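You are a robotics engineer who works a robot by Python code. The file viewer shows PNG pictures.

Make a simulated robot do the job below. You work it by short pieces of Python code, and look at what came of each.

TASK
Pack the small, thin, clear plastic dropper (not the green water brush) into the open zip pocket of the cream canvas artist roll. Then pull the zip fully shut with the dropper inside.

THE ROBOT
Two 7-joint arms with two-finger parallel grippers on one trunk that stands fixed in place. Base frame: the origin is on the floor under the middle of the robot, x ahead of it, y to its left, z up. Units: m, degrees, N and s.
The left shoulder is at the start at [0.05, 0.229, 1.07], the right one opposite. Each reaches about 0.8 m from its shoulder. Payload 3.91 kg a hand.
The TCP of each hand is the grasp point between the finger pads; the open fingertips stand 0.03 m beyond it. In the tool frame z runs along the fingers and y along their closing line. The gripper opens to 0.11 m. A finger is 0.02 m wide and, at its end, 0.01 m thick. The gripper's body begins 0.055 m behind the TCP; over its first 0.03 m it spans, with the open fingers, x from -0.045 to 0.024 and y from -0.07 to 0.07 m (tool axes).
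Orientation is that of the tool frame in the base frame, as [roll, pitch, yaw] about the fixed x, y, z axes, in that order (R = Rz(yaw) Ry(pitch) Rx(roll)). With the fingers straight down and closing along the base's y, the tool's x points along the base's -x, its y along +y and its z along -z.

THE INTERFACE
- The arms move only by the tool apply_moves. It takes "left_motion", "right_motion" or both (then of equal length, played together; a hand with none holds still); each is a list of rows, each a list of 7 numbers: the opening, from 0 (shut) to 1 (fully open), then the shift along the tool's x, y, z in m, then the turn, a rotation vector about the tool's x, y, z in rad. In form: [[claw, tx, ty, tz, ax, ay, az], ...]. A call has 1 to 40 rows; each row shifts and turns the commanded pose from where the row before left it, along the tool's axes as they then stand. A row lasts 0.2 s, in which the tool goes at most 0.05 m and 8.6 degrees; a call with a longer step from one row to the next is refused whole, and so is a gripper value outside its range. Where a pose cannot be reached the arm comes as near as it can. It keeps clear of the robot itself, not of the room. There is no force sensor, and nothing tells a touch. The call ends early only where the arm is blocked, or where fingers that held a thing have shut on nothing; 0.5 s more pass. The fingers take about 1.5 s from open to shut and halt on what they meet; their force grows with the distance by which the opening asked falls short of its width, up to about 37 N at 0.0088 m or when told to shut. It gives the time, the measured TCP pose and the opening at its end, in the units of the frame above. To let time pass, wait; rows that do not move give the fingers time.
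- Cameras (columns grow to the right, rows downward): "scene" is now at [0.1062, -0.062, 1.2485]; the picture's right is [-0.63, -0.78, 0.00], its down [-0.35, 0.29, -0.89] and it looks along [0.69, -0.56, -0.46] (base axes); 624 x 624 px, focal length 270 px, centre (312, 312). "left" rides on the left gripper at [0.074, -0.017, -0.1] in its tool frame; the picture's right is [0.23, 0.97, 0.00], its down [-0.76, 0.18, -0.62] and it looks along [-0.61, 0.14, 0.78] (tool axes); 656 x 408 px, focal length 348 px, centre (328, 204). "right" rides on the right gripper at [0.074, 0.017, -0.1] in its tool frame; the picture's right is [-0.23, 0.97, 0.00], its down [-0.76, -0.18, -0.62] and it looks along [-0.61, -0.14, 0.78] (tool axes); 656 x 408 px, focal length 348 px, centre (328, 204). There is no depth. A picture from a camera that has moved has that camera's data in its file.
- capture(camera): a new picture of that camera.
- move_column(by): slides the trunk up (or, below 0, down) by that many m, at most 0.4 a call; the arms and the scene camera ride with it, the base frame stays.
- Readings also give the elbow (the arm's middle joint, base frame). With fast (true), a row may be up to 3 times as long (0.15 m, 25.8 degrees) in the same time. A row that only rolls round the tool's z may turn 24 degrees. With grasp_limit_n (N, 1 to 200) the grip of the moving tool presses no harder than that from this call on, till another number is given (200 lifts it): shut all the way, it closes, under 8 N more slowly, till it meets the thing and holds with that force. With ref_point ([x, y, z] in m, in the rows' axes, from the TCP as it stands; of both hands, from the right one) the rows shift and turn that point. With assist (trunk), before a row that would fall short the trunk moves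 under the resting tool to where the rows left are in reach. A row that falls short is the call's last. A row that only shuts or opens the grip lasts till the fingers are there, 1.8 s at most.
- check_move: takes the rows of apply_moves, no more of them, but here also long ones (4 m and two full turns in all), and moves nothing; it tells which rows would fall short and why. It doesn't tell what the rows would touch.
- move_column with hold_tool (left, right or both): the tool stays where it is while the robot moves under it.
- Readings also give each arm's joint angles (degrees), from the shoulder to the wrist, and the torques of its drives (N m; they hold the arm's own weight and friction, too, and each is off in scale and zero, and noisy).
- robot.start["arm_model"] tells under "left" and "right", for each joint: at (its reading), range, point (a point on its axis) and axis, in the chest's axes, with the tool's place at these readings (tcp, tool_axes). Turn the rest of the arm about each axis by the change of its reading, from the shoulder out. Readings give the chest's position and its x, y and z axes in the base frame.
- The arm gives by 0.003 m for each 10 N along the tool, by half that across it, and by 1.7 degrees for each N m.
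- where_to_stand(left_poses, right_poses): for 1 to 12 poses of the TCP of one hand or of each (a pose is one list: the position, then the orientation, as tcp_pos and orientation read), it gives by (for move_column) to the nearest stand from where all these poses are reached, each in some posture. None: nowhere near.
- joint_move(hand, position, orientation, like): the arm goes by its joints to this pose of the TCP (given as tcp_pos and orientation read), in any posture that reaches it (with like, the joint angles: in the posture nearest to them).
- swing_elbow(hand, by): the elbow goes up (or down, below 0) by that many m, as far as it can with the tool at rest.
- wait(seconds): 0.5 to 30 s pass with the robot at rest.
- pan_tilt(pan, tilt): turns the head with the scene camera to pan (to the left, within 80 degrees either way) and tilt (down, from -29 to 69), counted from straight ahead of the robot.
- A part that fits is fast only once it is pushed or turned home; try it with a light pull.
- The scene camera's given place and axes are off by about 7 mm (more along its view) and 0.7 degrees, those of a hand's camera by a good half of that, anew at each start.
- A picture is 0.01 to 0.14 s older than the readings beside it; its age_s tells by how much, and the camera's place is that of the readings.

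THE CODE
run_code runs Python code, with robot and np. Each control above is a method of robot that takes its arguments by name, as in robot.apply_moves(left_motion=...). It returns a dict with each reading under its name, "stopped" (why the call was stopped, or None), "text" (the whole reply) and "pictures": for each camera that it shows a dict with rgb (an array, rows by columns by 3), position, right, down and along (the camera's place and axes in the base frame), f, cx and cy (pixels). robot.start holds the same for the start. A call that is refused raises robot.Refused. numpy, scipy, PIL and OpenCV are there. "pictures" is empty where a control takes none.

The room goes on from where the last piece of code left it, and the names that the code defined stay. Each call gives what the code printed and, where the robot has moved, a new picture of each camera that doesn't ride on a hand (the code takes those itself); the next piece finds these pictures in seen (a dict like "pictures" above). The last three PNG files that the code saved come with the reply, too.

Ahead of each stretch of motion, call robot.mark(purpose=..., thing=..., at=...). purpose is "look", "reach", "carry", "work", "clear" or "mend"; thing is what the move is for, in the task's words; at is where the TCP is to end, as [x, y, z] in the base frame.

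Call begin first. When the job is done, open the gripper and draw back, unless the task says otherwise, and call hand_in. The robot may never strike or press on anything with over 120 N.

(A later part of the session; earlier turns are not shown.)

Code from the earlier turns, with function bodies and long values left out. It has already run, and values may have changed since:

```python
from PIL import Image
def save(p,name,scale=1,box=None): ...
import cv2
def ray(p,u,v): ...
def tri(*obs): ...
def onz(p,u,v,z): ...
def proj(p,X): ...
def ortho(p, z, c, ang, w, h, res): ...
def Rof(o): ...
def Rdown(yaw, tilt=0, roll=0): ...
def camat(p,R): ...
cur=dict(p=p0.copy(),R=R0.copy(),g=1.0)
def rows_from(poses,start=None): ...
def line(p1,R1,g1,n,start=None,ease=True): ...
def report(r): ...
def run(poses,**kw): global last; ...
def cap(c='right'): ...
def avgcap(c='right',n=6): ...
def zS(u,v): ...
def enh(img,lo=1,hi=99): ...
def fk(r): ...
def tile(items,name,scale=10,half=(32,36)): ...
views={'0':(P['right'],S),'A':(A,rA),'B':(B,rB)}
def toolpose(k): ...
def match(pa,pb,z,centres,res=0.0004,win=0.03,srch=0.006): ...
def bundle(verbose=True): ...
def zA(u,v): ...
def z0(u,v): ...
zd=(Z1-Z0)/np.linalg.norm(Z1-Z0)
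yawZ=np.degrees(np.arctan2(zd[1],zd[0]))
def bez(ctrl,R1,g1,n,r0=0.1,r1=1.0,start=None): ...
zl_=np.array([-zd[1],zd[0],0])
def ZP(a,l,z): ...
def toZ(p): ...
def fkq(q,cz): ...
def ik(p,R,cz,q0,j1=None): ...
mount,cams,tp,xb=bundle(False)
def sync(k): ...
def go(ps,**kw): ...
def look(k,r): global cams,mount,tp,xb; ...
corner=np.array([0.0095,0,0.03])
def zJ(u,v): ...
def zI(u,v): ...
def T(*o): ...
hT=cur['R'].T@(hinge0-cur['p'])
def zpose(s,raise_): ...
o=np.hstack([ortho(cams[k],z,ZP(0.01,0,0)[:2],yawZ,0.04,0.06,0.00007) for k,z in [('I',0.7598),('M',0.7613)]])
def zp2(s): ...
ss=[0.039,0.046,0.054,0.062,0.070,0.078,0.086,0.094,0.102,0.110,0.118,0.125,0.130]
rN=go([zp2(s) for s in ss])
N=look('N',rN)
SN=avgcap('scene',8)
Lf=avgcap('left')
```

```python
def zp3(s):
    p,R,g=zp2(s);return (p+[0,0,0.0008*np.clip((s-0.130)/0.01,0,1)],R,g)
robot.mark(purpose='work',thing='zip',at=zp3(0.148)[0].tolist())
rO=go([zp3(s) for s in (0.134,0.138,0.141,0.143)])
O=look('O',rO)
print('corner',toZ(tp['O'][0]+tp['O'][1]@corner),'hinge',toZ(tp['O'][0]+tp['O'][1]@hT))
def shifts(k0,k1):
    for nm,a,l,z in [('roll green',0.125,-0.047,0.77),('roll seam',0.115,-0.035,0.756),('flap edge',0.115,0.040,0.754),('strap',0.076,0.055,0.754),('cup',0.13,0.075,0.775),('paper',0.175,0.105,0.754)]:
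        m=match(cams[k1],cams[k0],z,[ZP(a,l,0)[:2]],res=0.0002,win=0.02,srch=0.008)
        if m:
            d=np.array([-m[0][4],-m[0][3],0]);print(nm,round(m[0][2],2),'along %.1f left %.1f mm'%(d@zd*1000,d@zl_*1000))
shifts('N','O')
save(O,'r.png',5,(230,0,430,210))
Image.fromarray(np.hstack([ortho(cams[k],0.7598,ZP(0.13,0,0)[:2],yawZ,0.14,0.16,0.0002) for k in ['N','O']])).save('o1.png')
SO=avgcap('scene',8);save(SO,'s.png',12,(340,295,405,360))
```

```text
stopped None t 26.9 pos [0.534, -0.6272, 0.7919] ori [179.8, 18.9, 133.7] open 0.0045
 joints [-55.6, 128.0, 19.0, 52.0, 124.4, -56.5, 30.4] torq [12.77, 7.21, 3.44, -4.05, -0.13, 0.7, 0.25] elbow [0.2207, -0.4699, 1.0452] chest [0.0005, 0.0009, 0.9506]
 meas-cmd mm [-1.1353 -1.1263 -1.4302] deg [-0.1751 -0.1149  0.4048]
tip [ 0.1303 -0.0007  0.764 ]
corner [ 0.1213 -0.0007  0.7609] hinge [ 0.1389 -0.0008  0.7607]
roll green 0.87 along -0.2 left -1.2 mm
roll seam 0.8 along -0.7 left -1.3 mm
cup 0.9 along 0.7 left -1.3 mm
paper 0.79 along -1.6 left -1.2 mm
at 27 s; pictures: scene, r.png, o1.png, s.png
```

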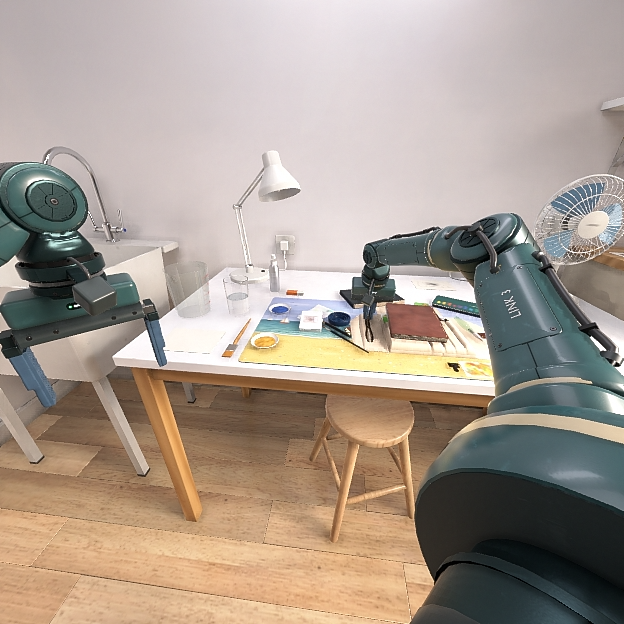

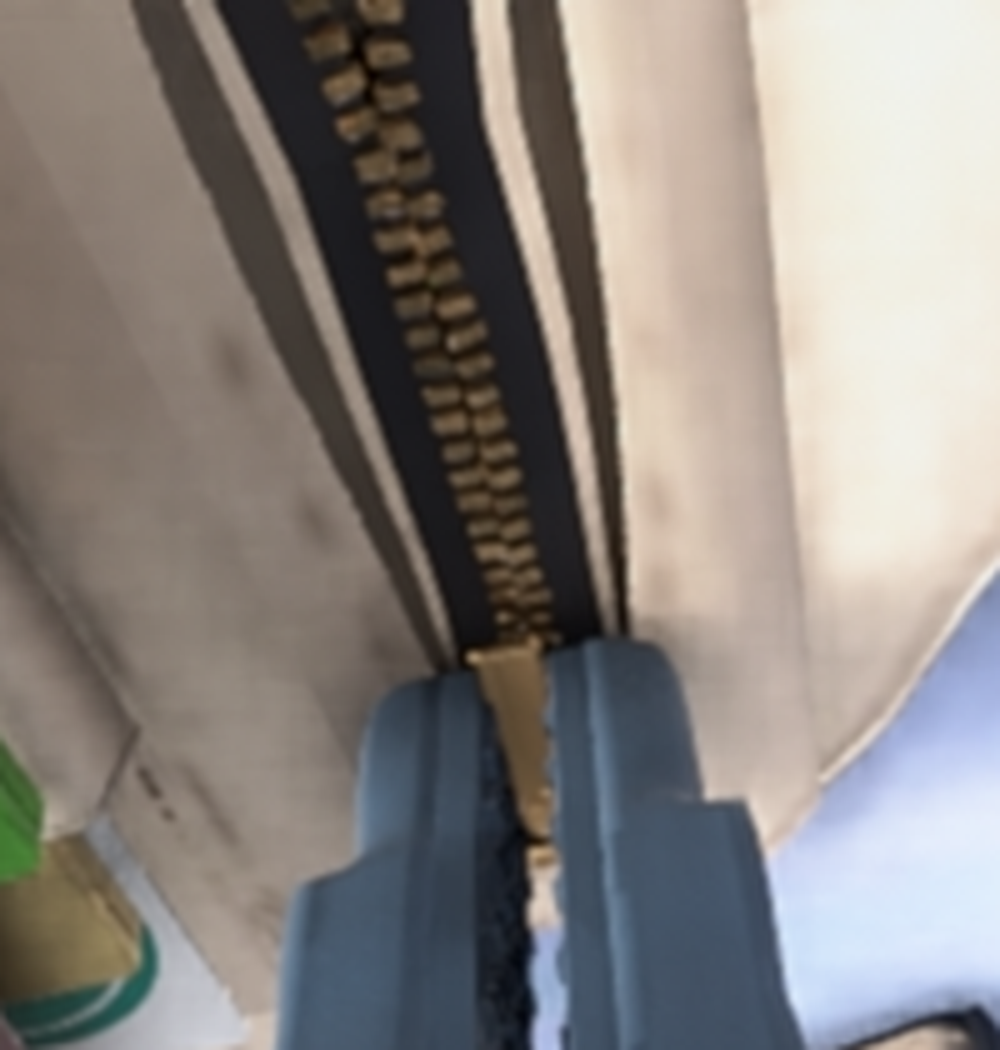

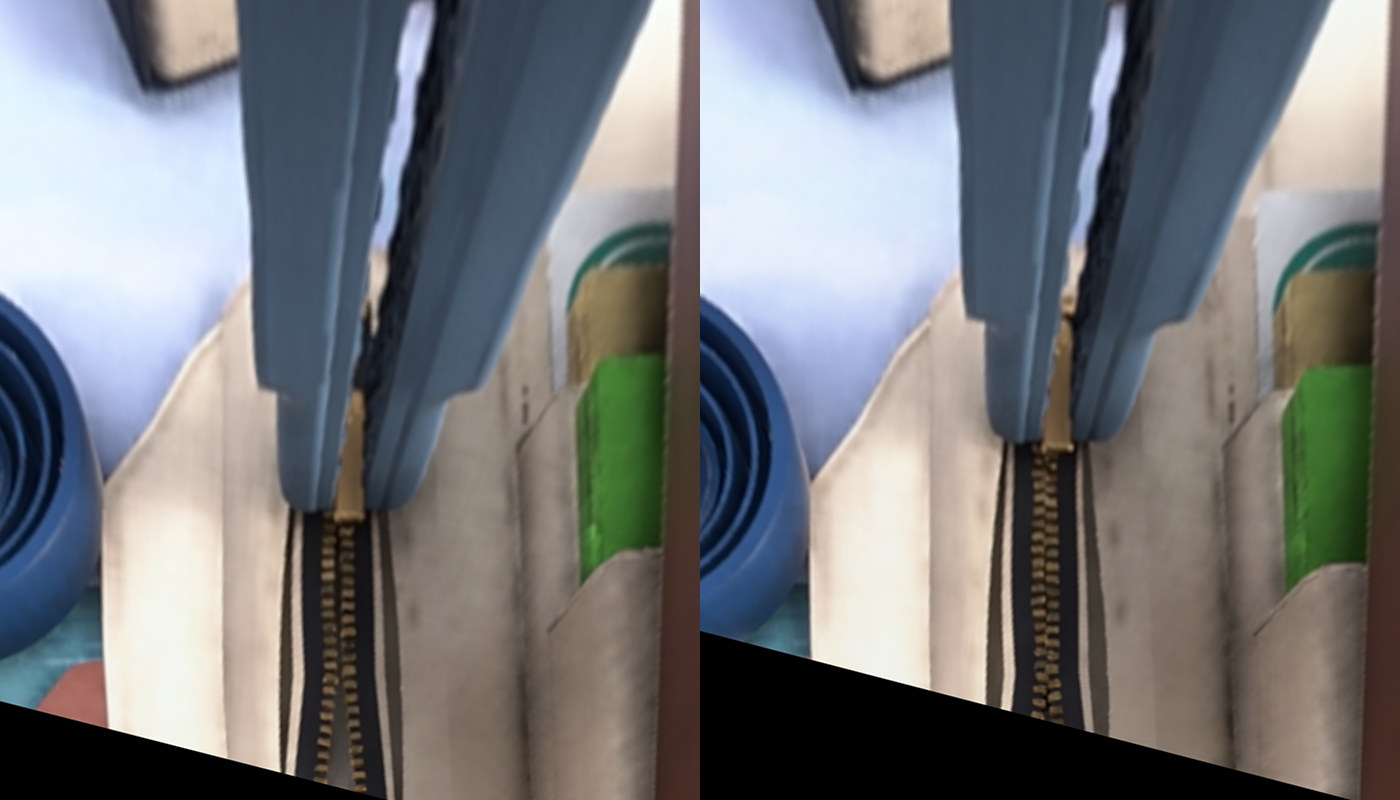

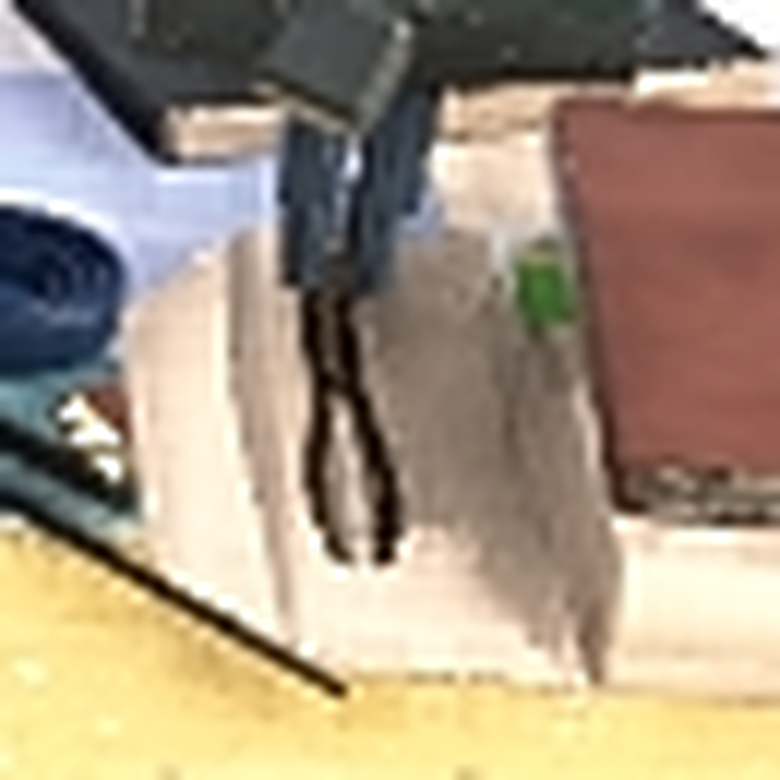

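```python
robot.mark(purpose='work',thing='zip',at=zp3(0.147)[0].tolist())
rQ=go([zp3(s) for s in (0.145,0.147)])
Q=look('Q',rQ)
print('corner',toZ(tp['Q'][0]+tp['Q'][1]@corner),'hinge',toZ(tp['Q'][0]+tp['Q'][1]@hT))
shifts('O','Q')
tile([(N,335,160),(O,335,160),(Q,335,160)],'t0.png',scale=10,half=(22,45))
def flow(a,b,pts,h=14):
    out=[]
    for u,v in pts:
        f=lambda p:cv2.cvtColor(p['rgb'],cv2.COLOR_RGB2GRAY).astype(np.float32)
        t=f(a)[v-h:v+h,u-h:u+h];s=f(b)[v-h-14:v+h+14,u-h-14:u+h+14]
        m=cv2.matchTemplate(s,t,cv2.TM_CCOEFF_NORMED);_,mx,_,(x,y)=cv2.minMaxLoc(m)
        if x in(0,28) or y in (0,28): out.append(None);continue
        dx=0.5*(m[y,x-1]-m[y,x+1])/(m[y,x-1]-2*m[y,x]+m[y,x+1]);dy=0.5*(m[y-1,x]-m[y+1,x])/(m[y-1,x]-2*m[y,x]+m[y+1,x])
        out.append((x+dx-14,y+dy-14,mx))
    return out
feat=[('roll seam',0.122,-0.036,0.757),('roll green',0.135,-0.052,0.765),('flap corner',0.113,0.048,0.754),('cup',0.14,0.075,0.78),('paper',0.16,0.10,0.754),('black book',0.19,0.04,0.76)]
def rel(k0,k1):
    for nm,a,l,z in feat:
        uv=proj(cams[k0],ZP(a,l,z)).round().astype(int);f=flow(views[k0][0],views[k1][0],[uv])[0]
        if f is None: continue
        d=onz(cams[k0],*uv,z)-onz(cams[k0],uv[0]+f[0],uv[1]+f[1],z)
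        print(nm,uv,'hand advanced %.1f, left %.1f mm (%.2f)'%(d@zd*1000,d@zl_*1000,f[2]))
rel('O','Q')
save(Q,'r.png',5,(230,0,430,210))
```

```text
stopped None t 27.6 pos [0.5373, -0.6293, 0.7931] ori [179.9, 18.7, 133.3] open 0.0046
 joints [-57.3, 128.8, 19.9, 49.5, 125.4, -57.6, 29.6] torq [13.31, 7.72, 4.12, -4.51, -0.13, 1.25, 0.13] elbow [0.2266, -0.4653, 1.0407] chest [0.0004, 0.0009, 0.9506]
 meas-cmd mm [-0.5767 -0.313  -0.2302] deg [-0.0948  0.0919  0.0268]
tip [ 0.1339 -0.0001  0.7651]
corner [0.1249 0.     0.762 ] hinge [ 0.1425 -0.0002  0.7617]
roll green 0.86 along 2.8 left 0.8 mm
roll seam 0.74 along 2.5 left 1.0 mm
flap edge 0.8 along 3.9 left 0.7 mm
cup 0.89 along 0.1 left 0.1 mm
paper 0.97 along -0.8 left -0.1 mm
roll seam [256 144] hand advanced 2.0, left -0.9 mm (0.92)
roll green [234 182] hand advanced 2.1, left -0.9 mm (0.96)
flap corner [446  81] hand advanced 1.1, left 0.5 mm (0.98)
cup [526 160] hand advanced 4.5, left 0.5 mm (0.96)
paper [549 135] hand advanced 6.5, left 0.6 mm (0.99)
black book [426 200] hand advanced 5.2, left 0.1 mm (0.99)
at 28 s; pictures: scene, t0.png, r.png
```

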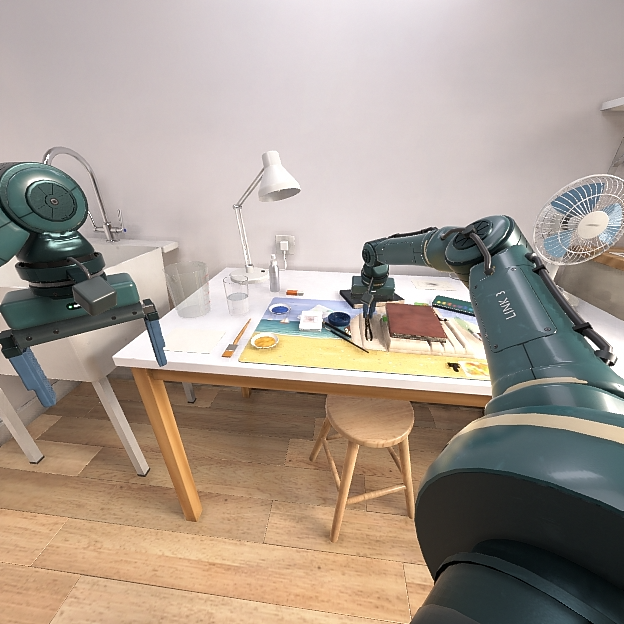

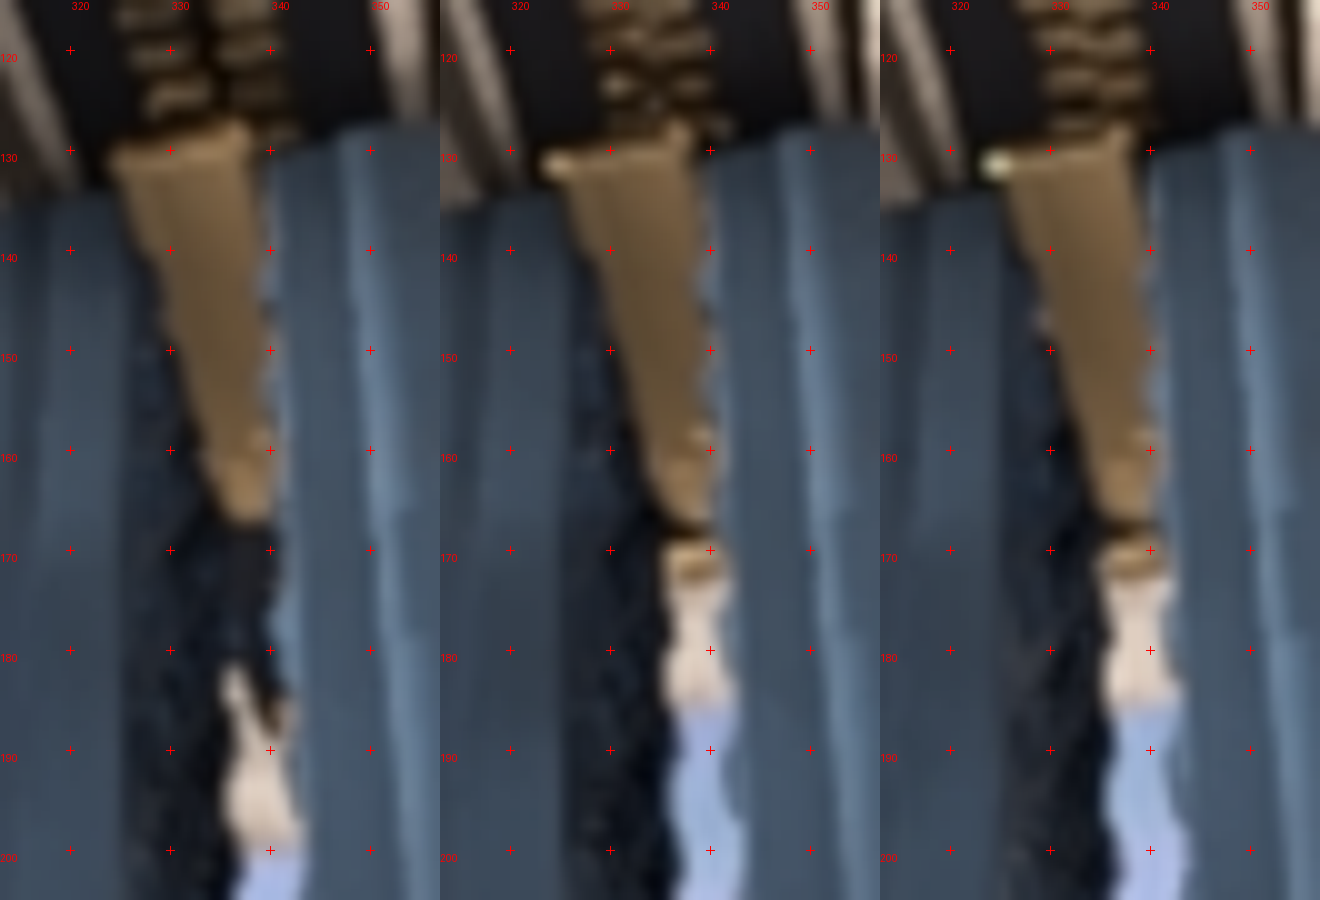

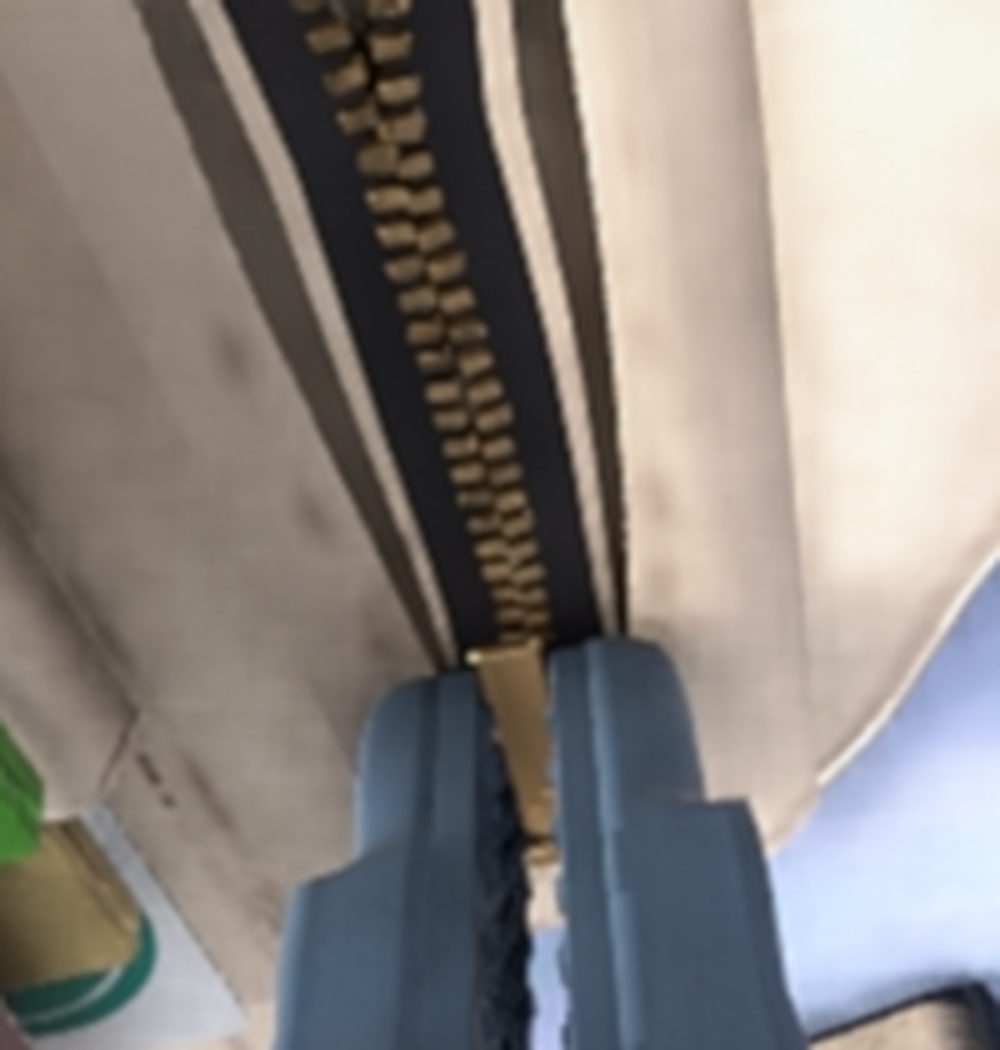

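```python
pe=ZP(0.03,0.0,0.87)
robot.mark(purpose='clear',thing='zip pull',at=pe.tolist())
st=dict(p=cur['p'],R=cur['R'],g=0.18)
ps=[(cur['p'],cur['R'],0.18)]+bez([cur['p']+[0,0,0.035]-zd*0.008,pe],cur['R'],0.6,7,start=st)
rR=go(ps,grasp_limit_n=200)
Rr=look('R',rR);save(Rr,'r2.png',2)
Image.fromarray(np.hstack([ortho(cams[k],0.7598,ZP(0.07,0,0)[:2],yawZ,0.10,0.20,0.00017) for k in ['A','R']])).save('o1.png')
```

```text
stopped None t 29.9 pos [0.4724, -0.5582, 0.8703] ori [179.9, 18.9, 133.1] open 0.0661
 joints [-22.1, 127.2, 3.0, 82.3, 114.1, -61.4, 47.9] torq [8.86, 10.28, 5.4, -3.76, -0.08, 0.17, -0.05] elbow [0.1412, -0.4751, 1.1213] chest [-0.0001, -0.0009, 0.9486]
 meas-cmd mm [0.1137 2.4317 0.3   ] deg [-0.2405 -0.0448 -0.1734]
tip [0.0384 0.0015 0.8418]
at 30 s; pictures: scene, r2.png, o1.png
```

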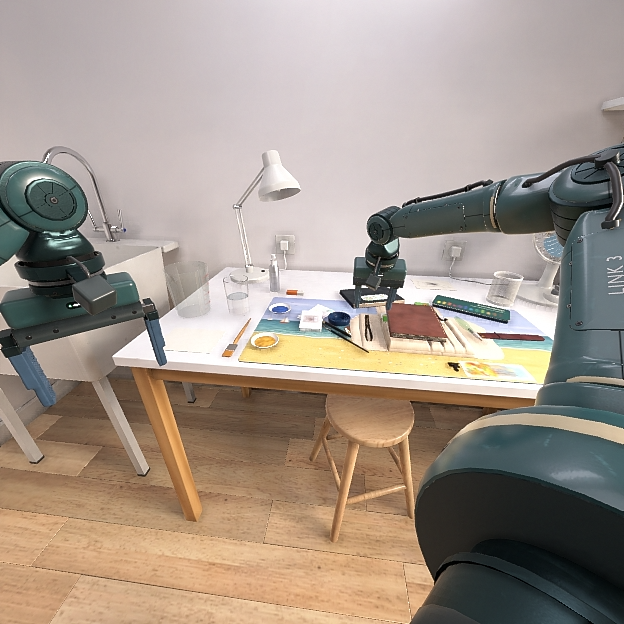

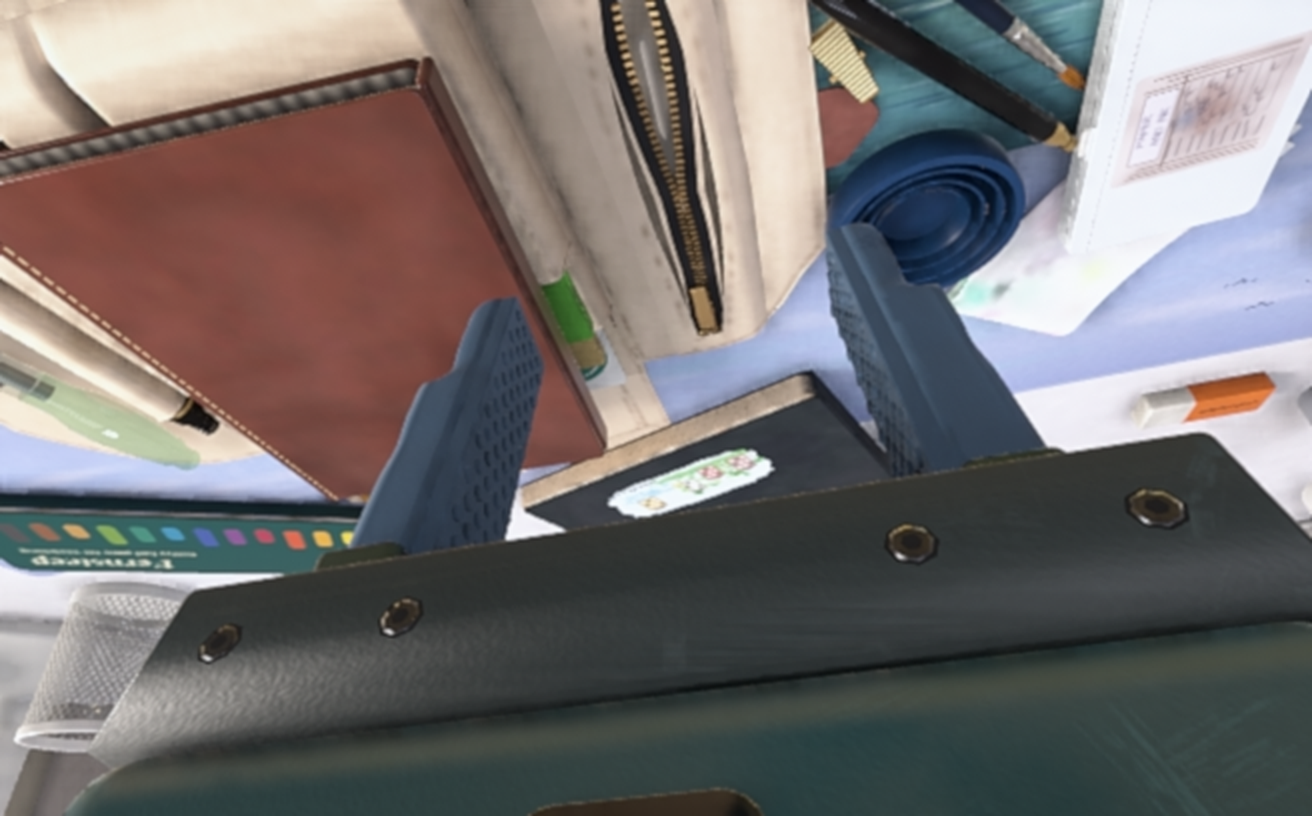

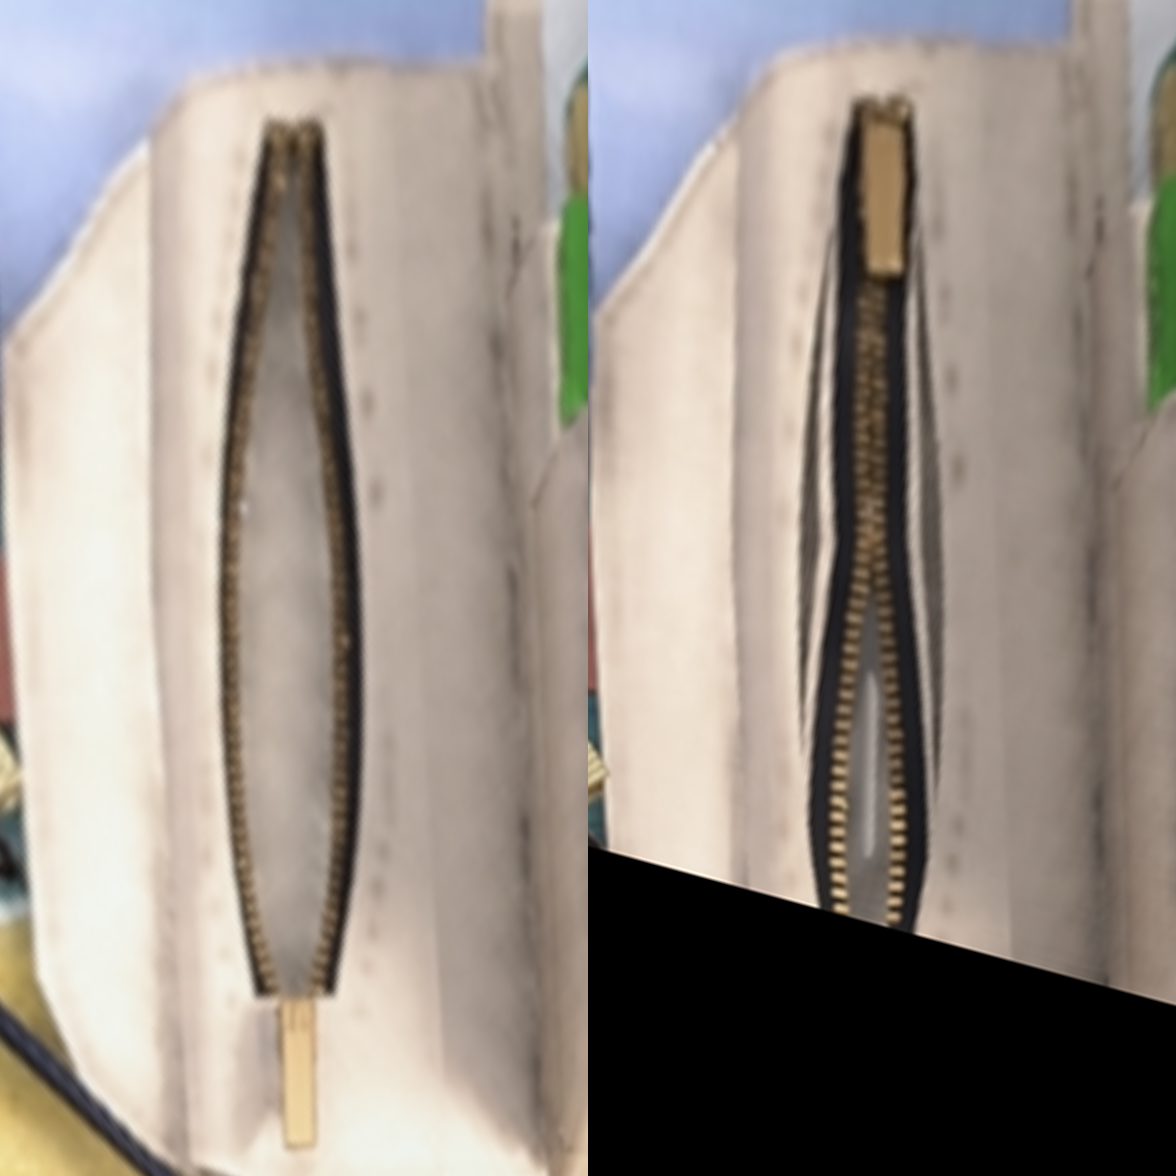

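```python
def gaps(k,sh):
    o=ortho(cams[k],0.7598,ZP(0.07+sh,0,0)[:2],yawZ,0.04,0.20,0.0001).astype(float)
    out=[]
    for a in np.arange(0.015,0.12,0.01):
        y=int(1000-(a-0.07)/0.0001);b=o[y-25:y+25].mean(0);s=(b[:,0]-b[:,2])/(b.sum(1)+40);s=cv2.GaussianBlur(s[None],(0,0),4)[0]
        c=193 if k=='A' else 177
        out.append((c+np.argmax(s[c:c+120])-(c-120+np.argmax(s[c-120:c])))*0.1)
    return np.array(out)
g0,g1=gaps('A',0),gaps('R',0.0035)
print('row spacing open ',g0.round(1));print('row spacing now  ',g1.round(1));print('closed by        ',(g0-g1).round(1))
print('dropper',toZ(onz(cams['R'],321,20,0.7557)),toZ(onz(cams['R'],332,69,0.7557)))
save(Rr,'r.png',6,(260,0,420,180))
SR=avgcap('scene');save(SR,'s.png',3,(100,230,570,400))
```

```text
row spacing open  [14.1 16.5 17.8 18.5 18.8 19.2 18.6 17.4 15.8 12.1  9.5]
row spacing now   [ 9.6 10.3  9.6  8.2  6.5  4.3  0.9  0.5  0.4  0.6  0.7]
closed by         [ 4.5  6.2  8.2 10.3 12.3 14.9 17.7 16.9 15.4 11.5  8.8]
dropper [0.0263 0.0023 0.7557] [0.0581 0.0014 0.7557]
at 30 s; pictures: r.png, s.png
```

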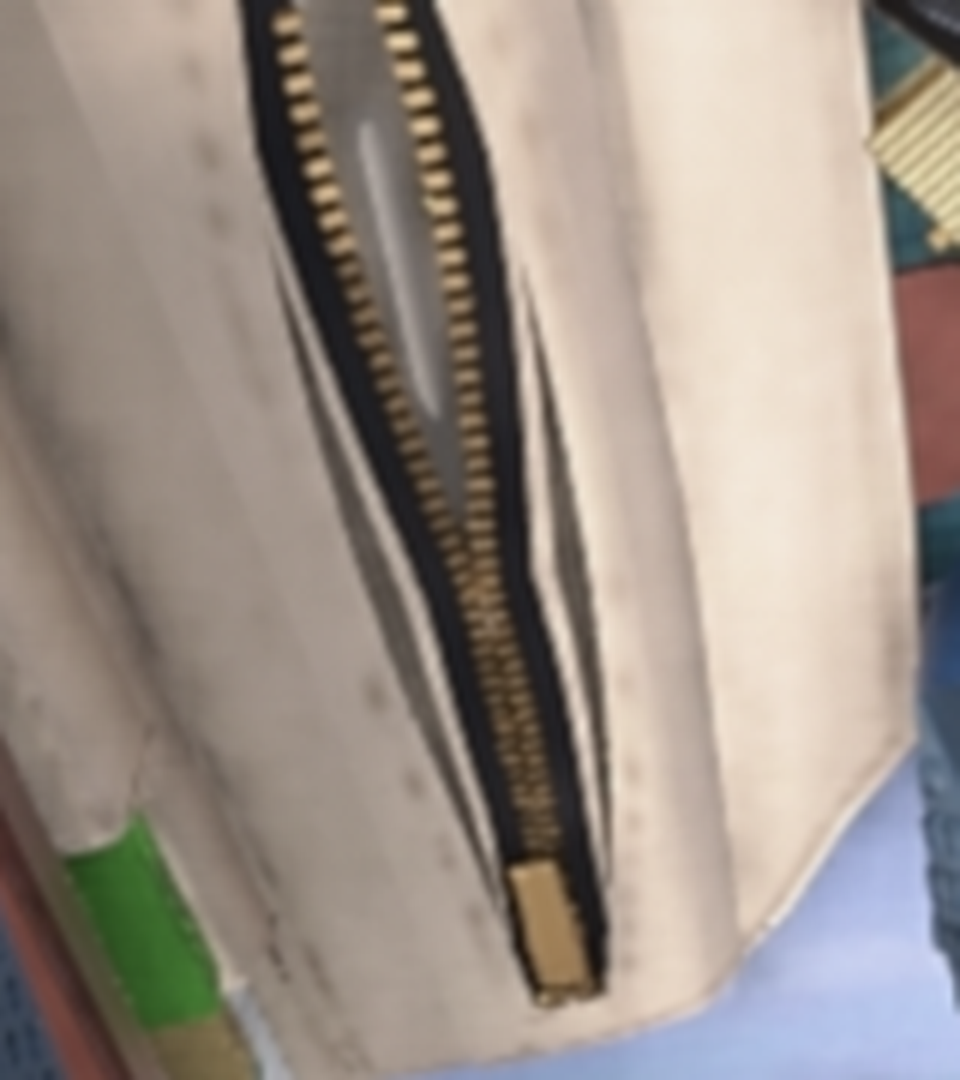

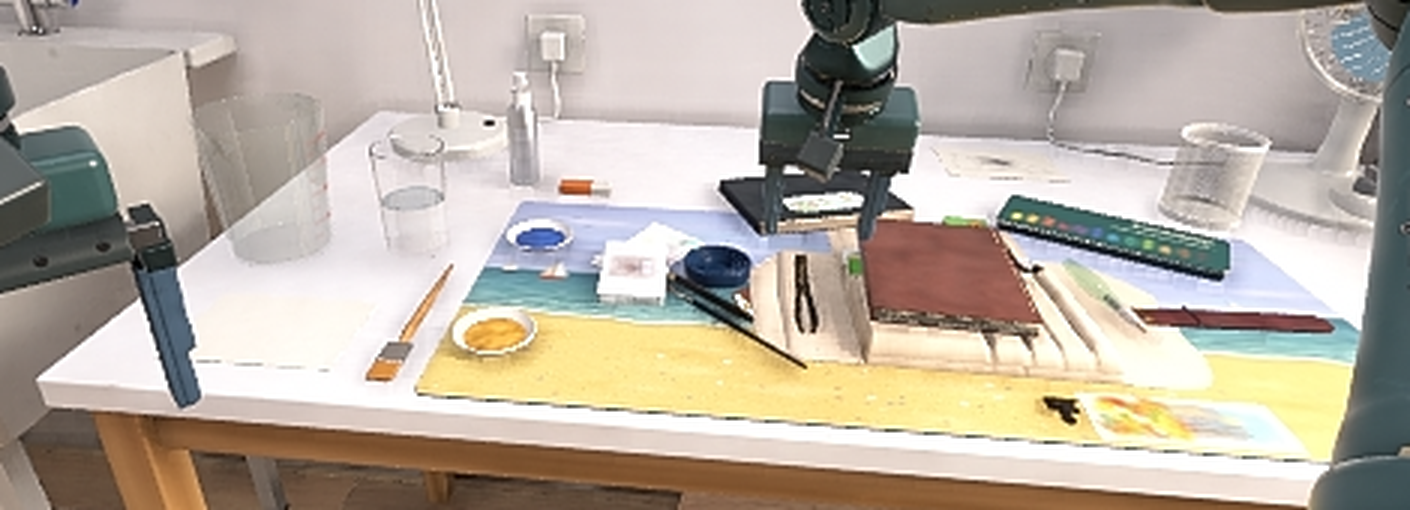

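Request:
hand_in()

```text
Handed in.
```

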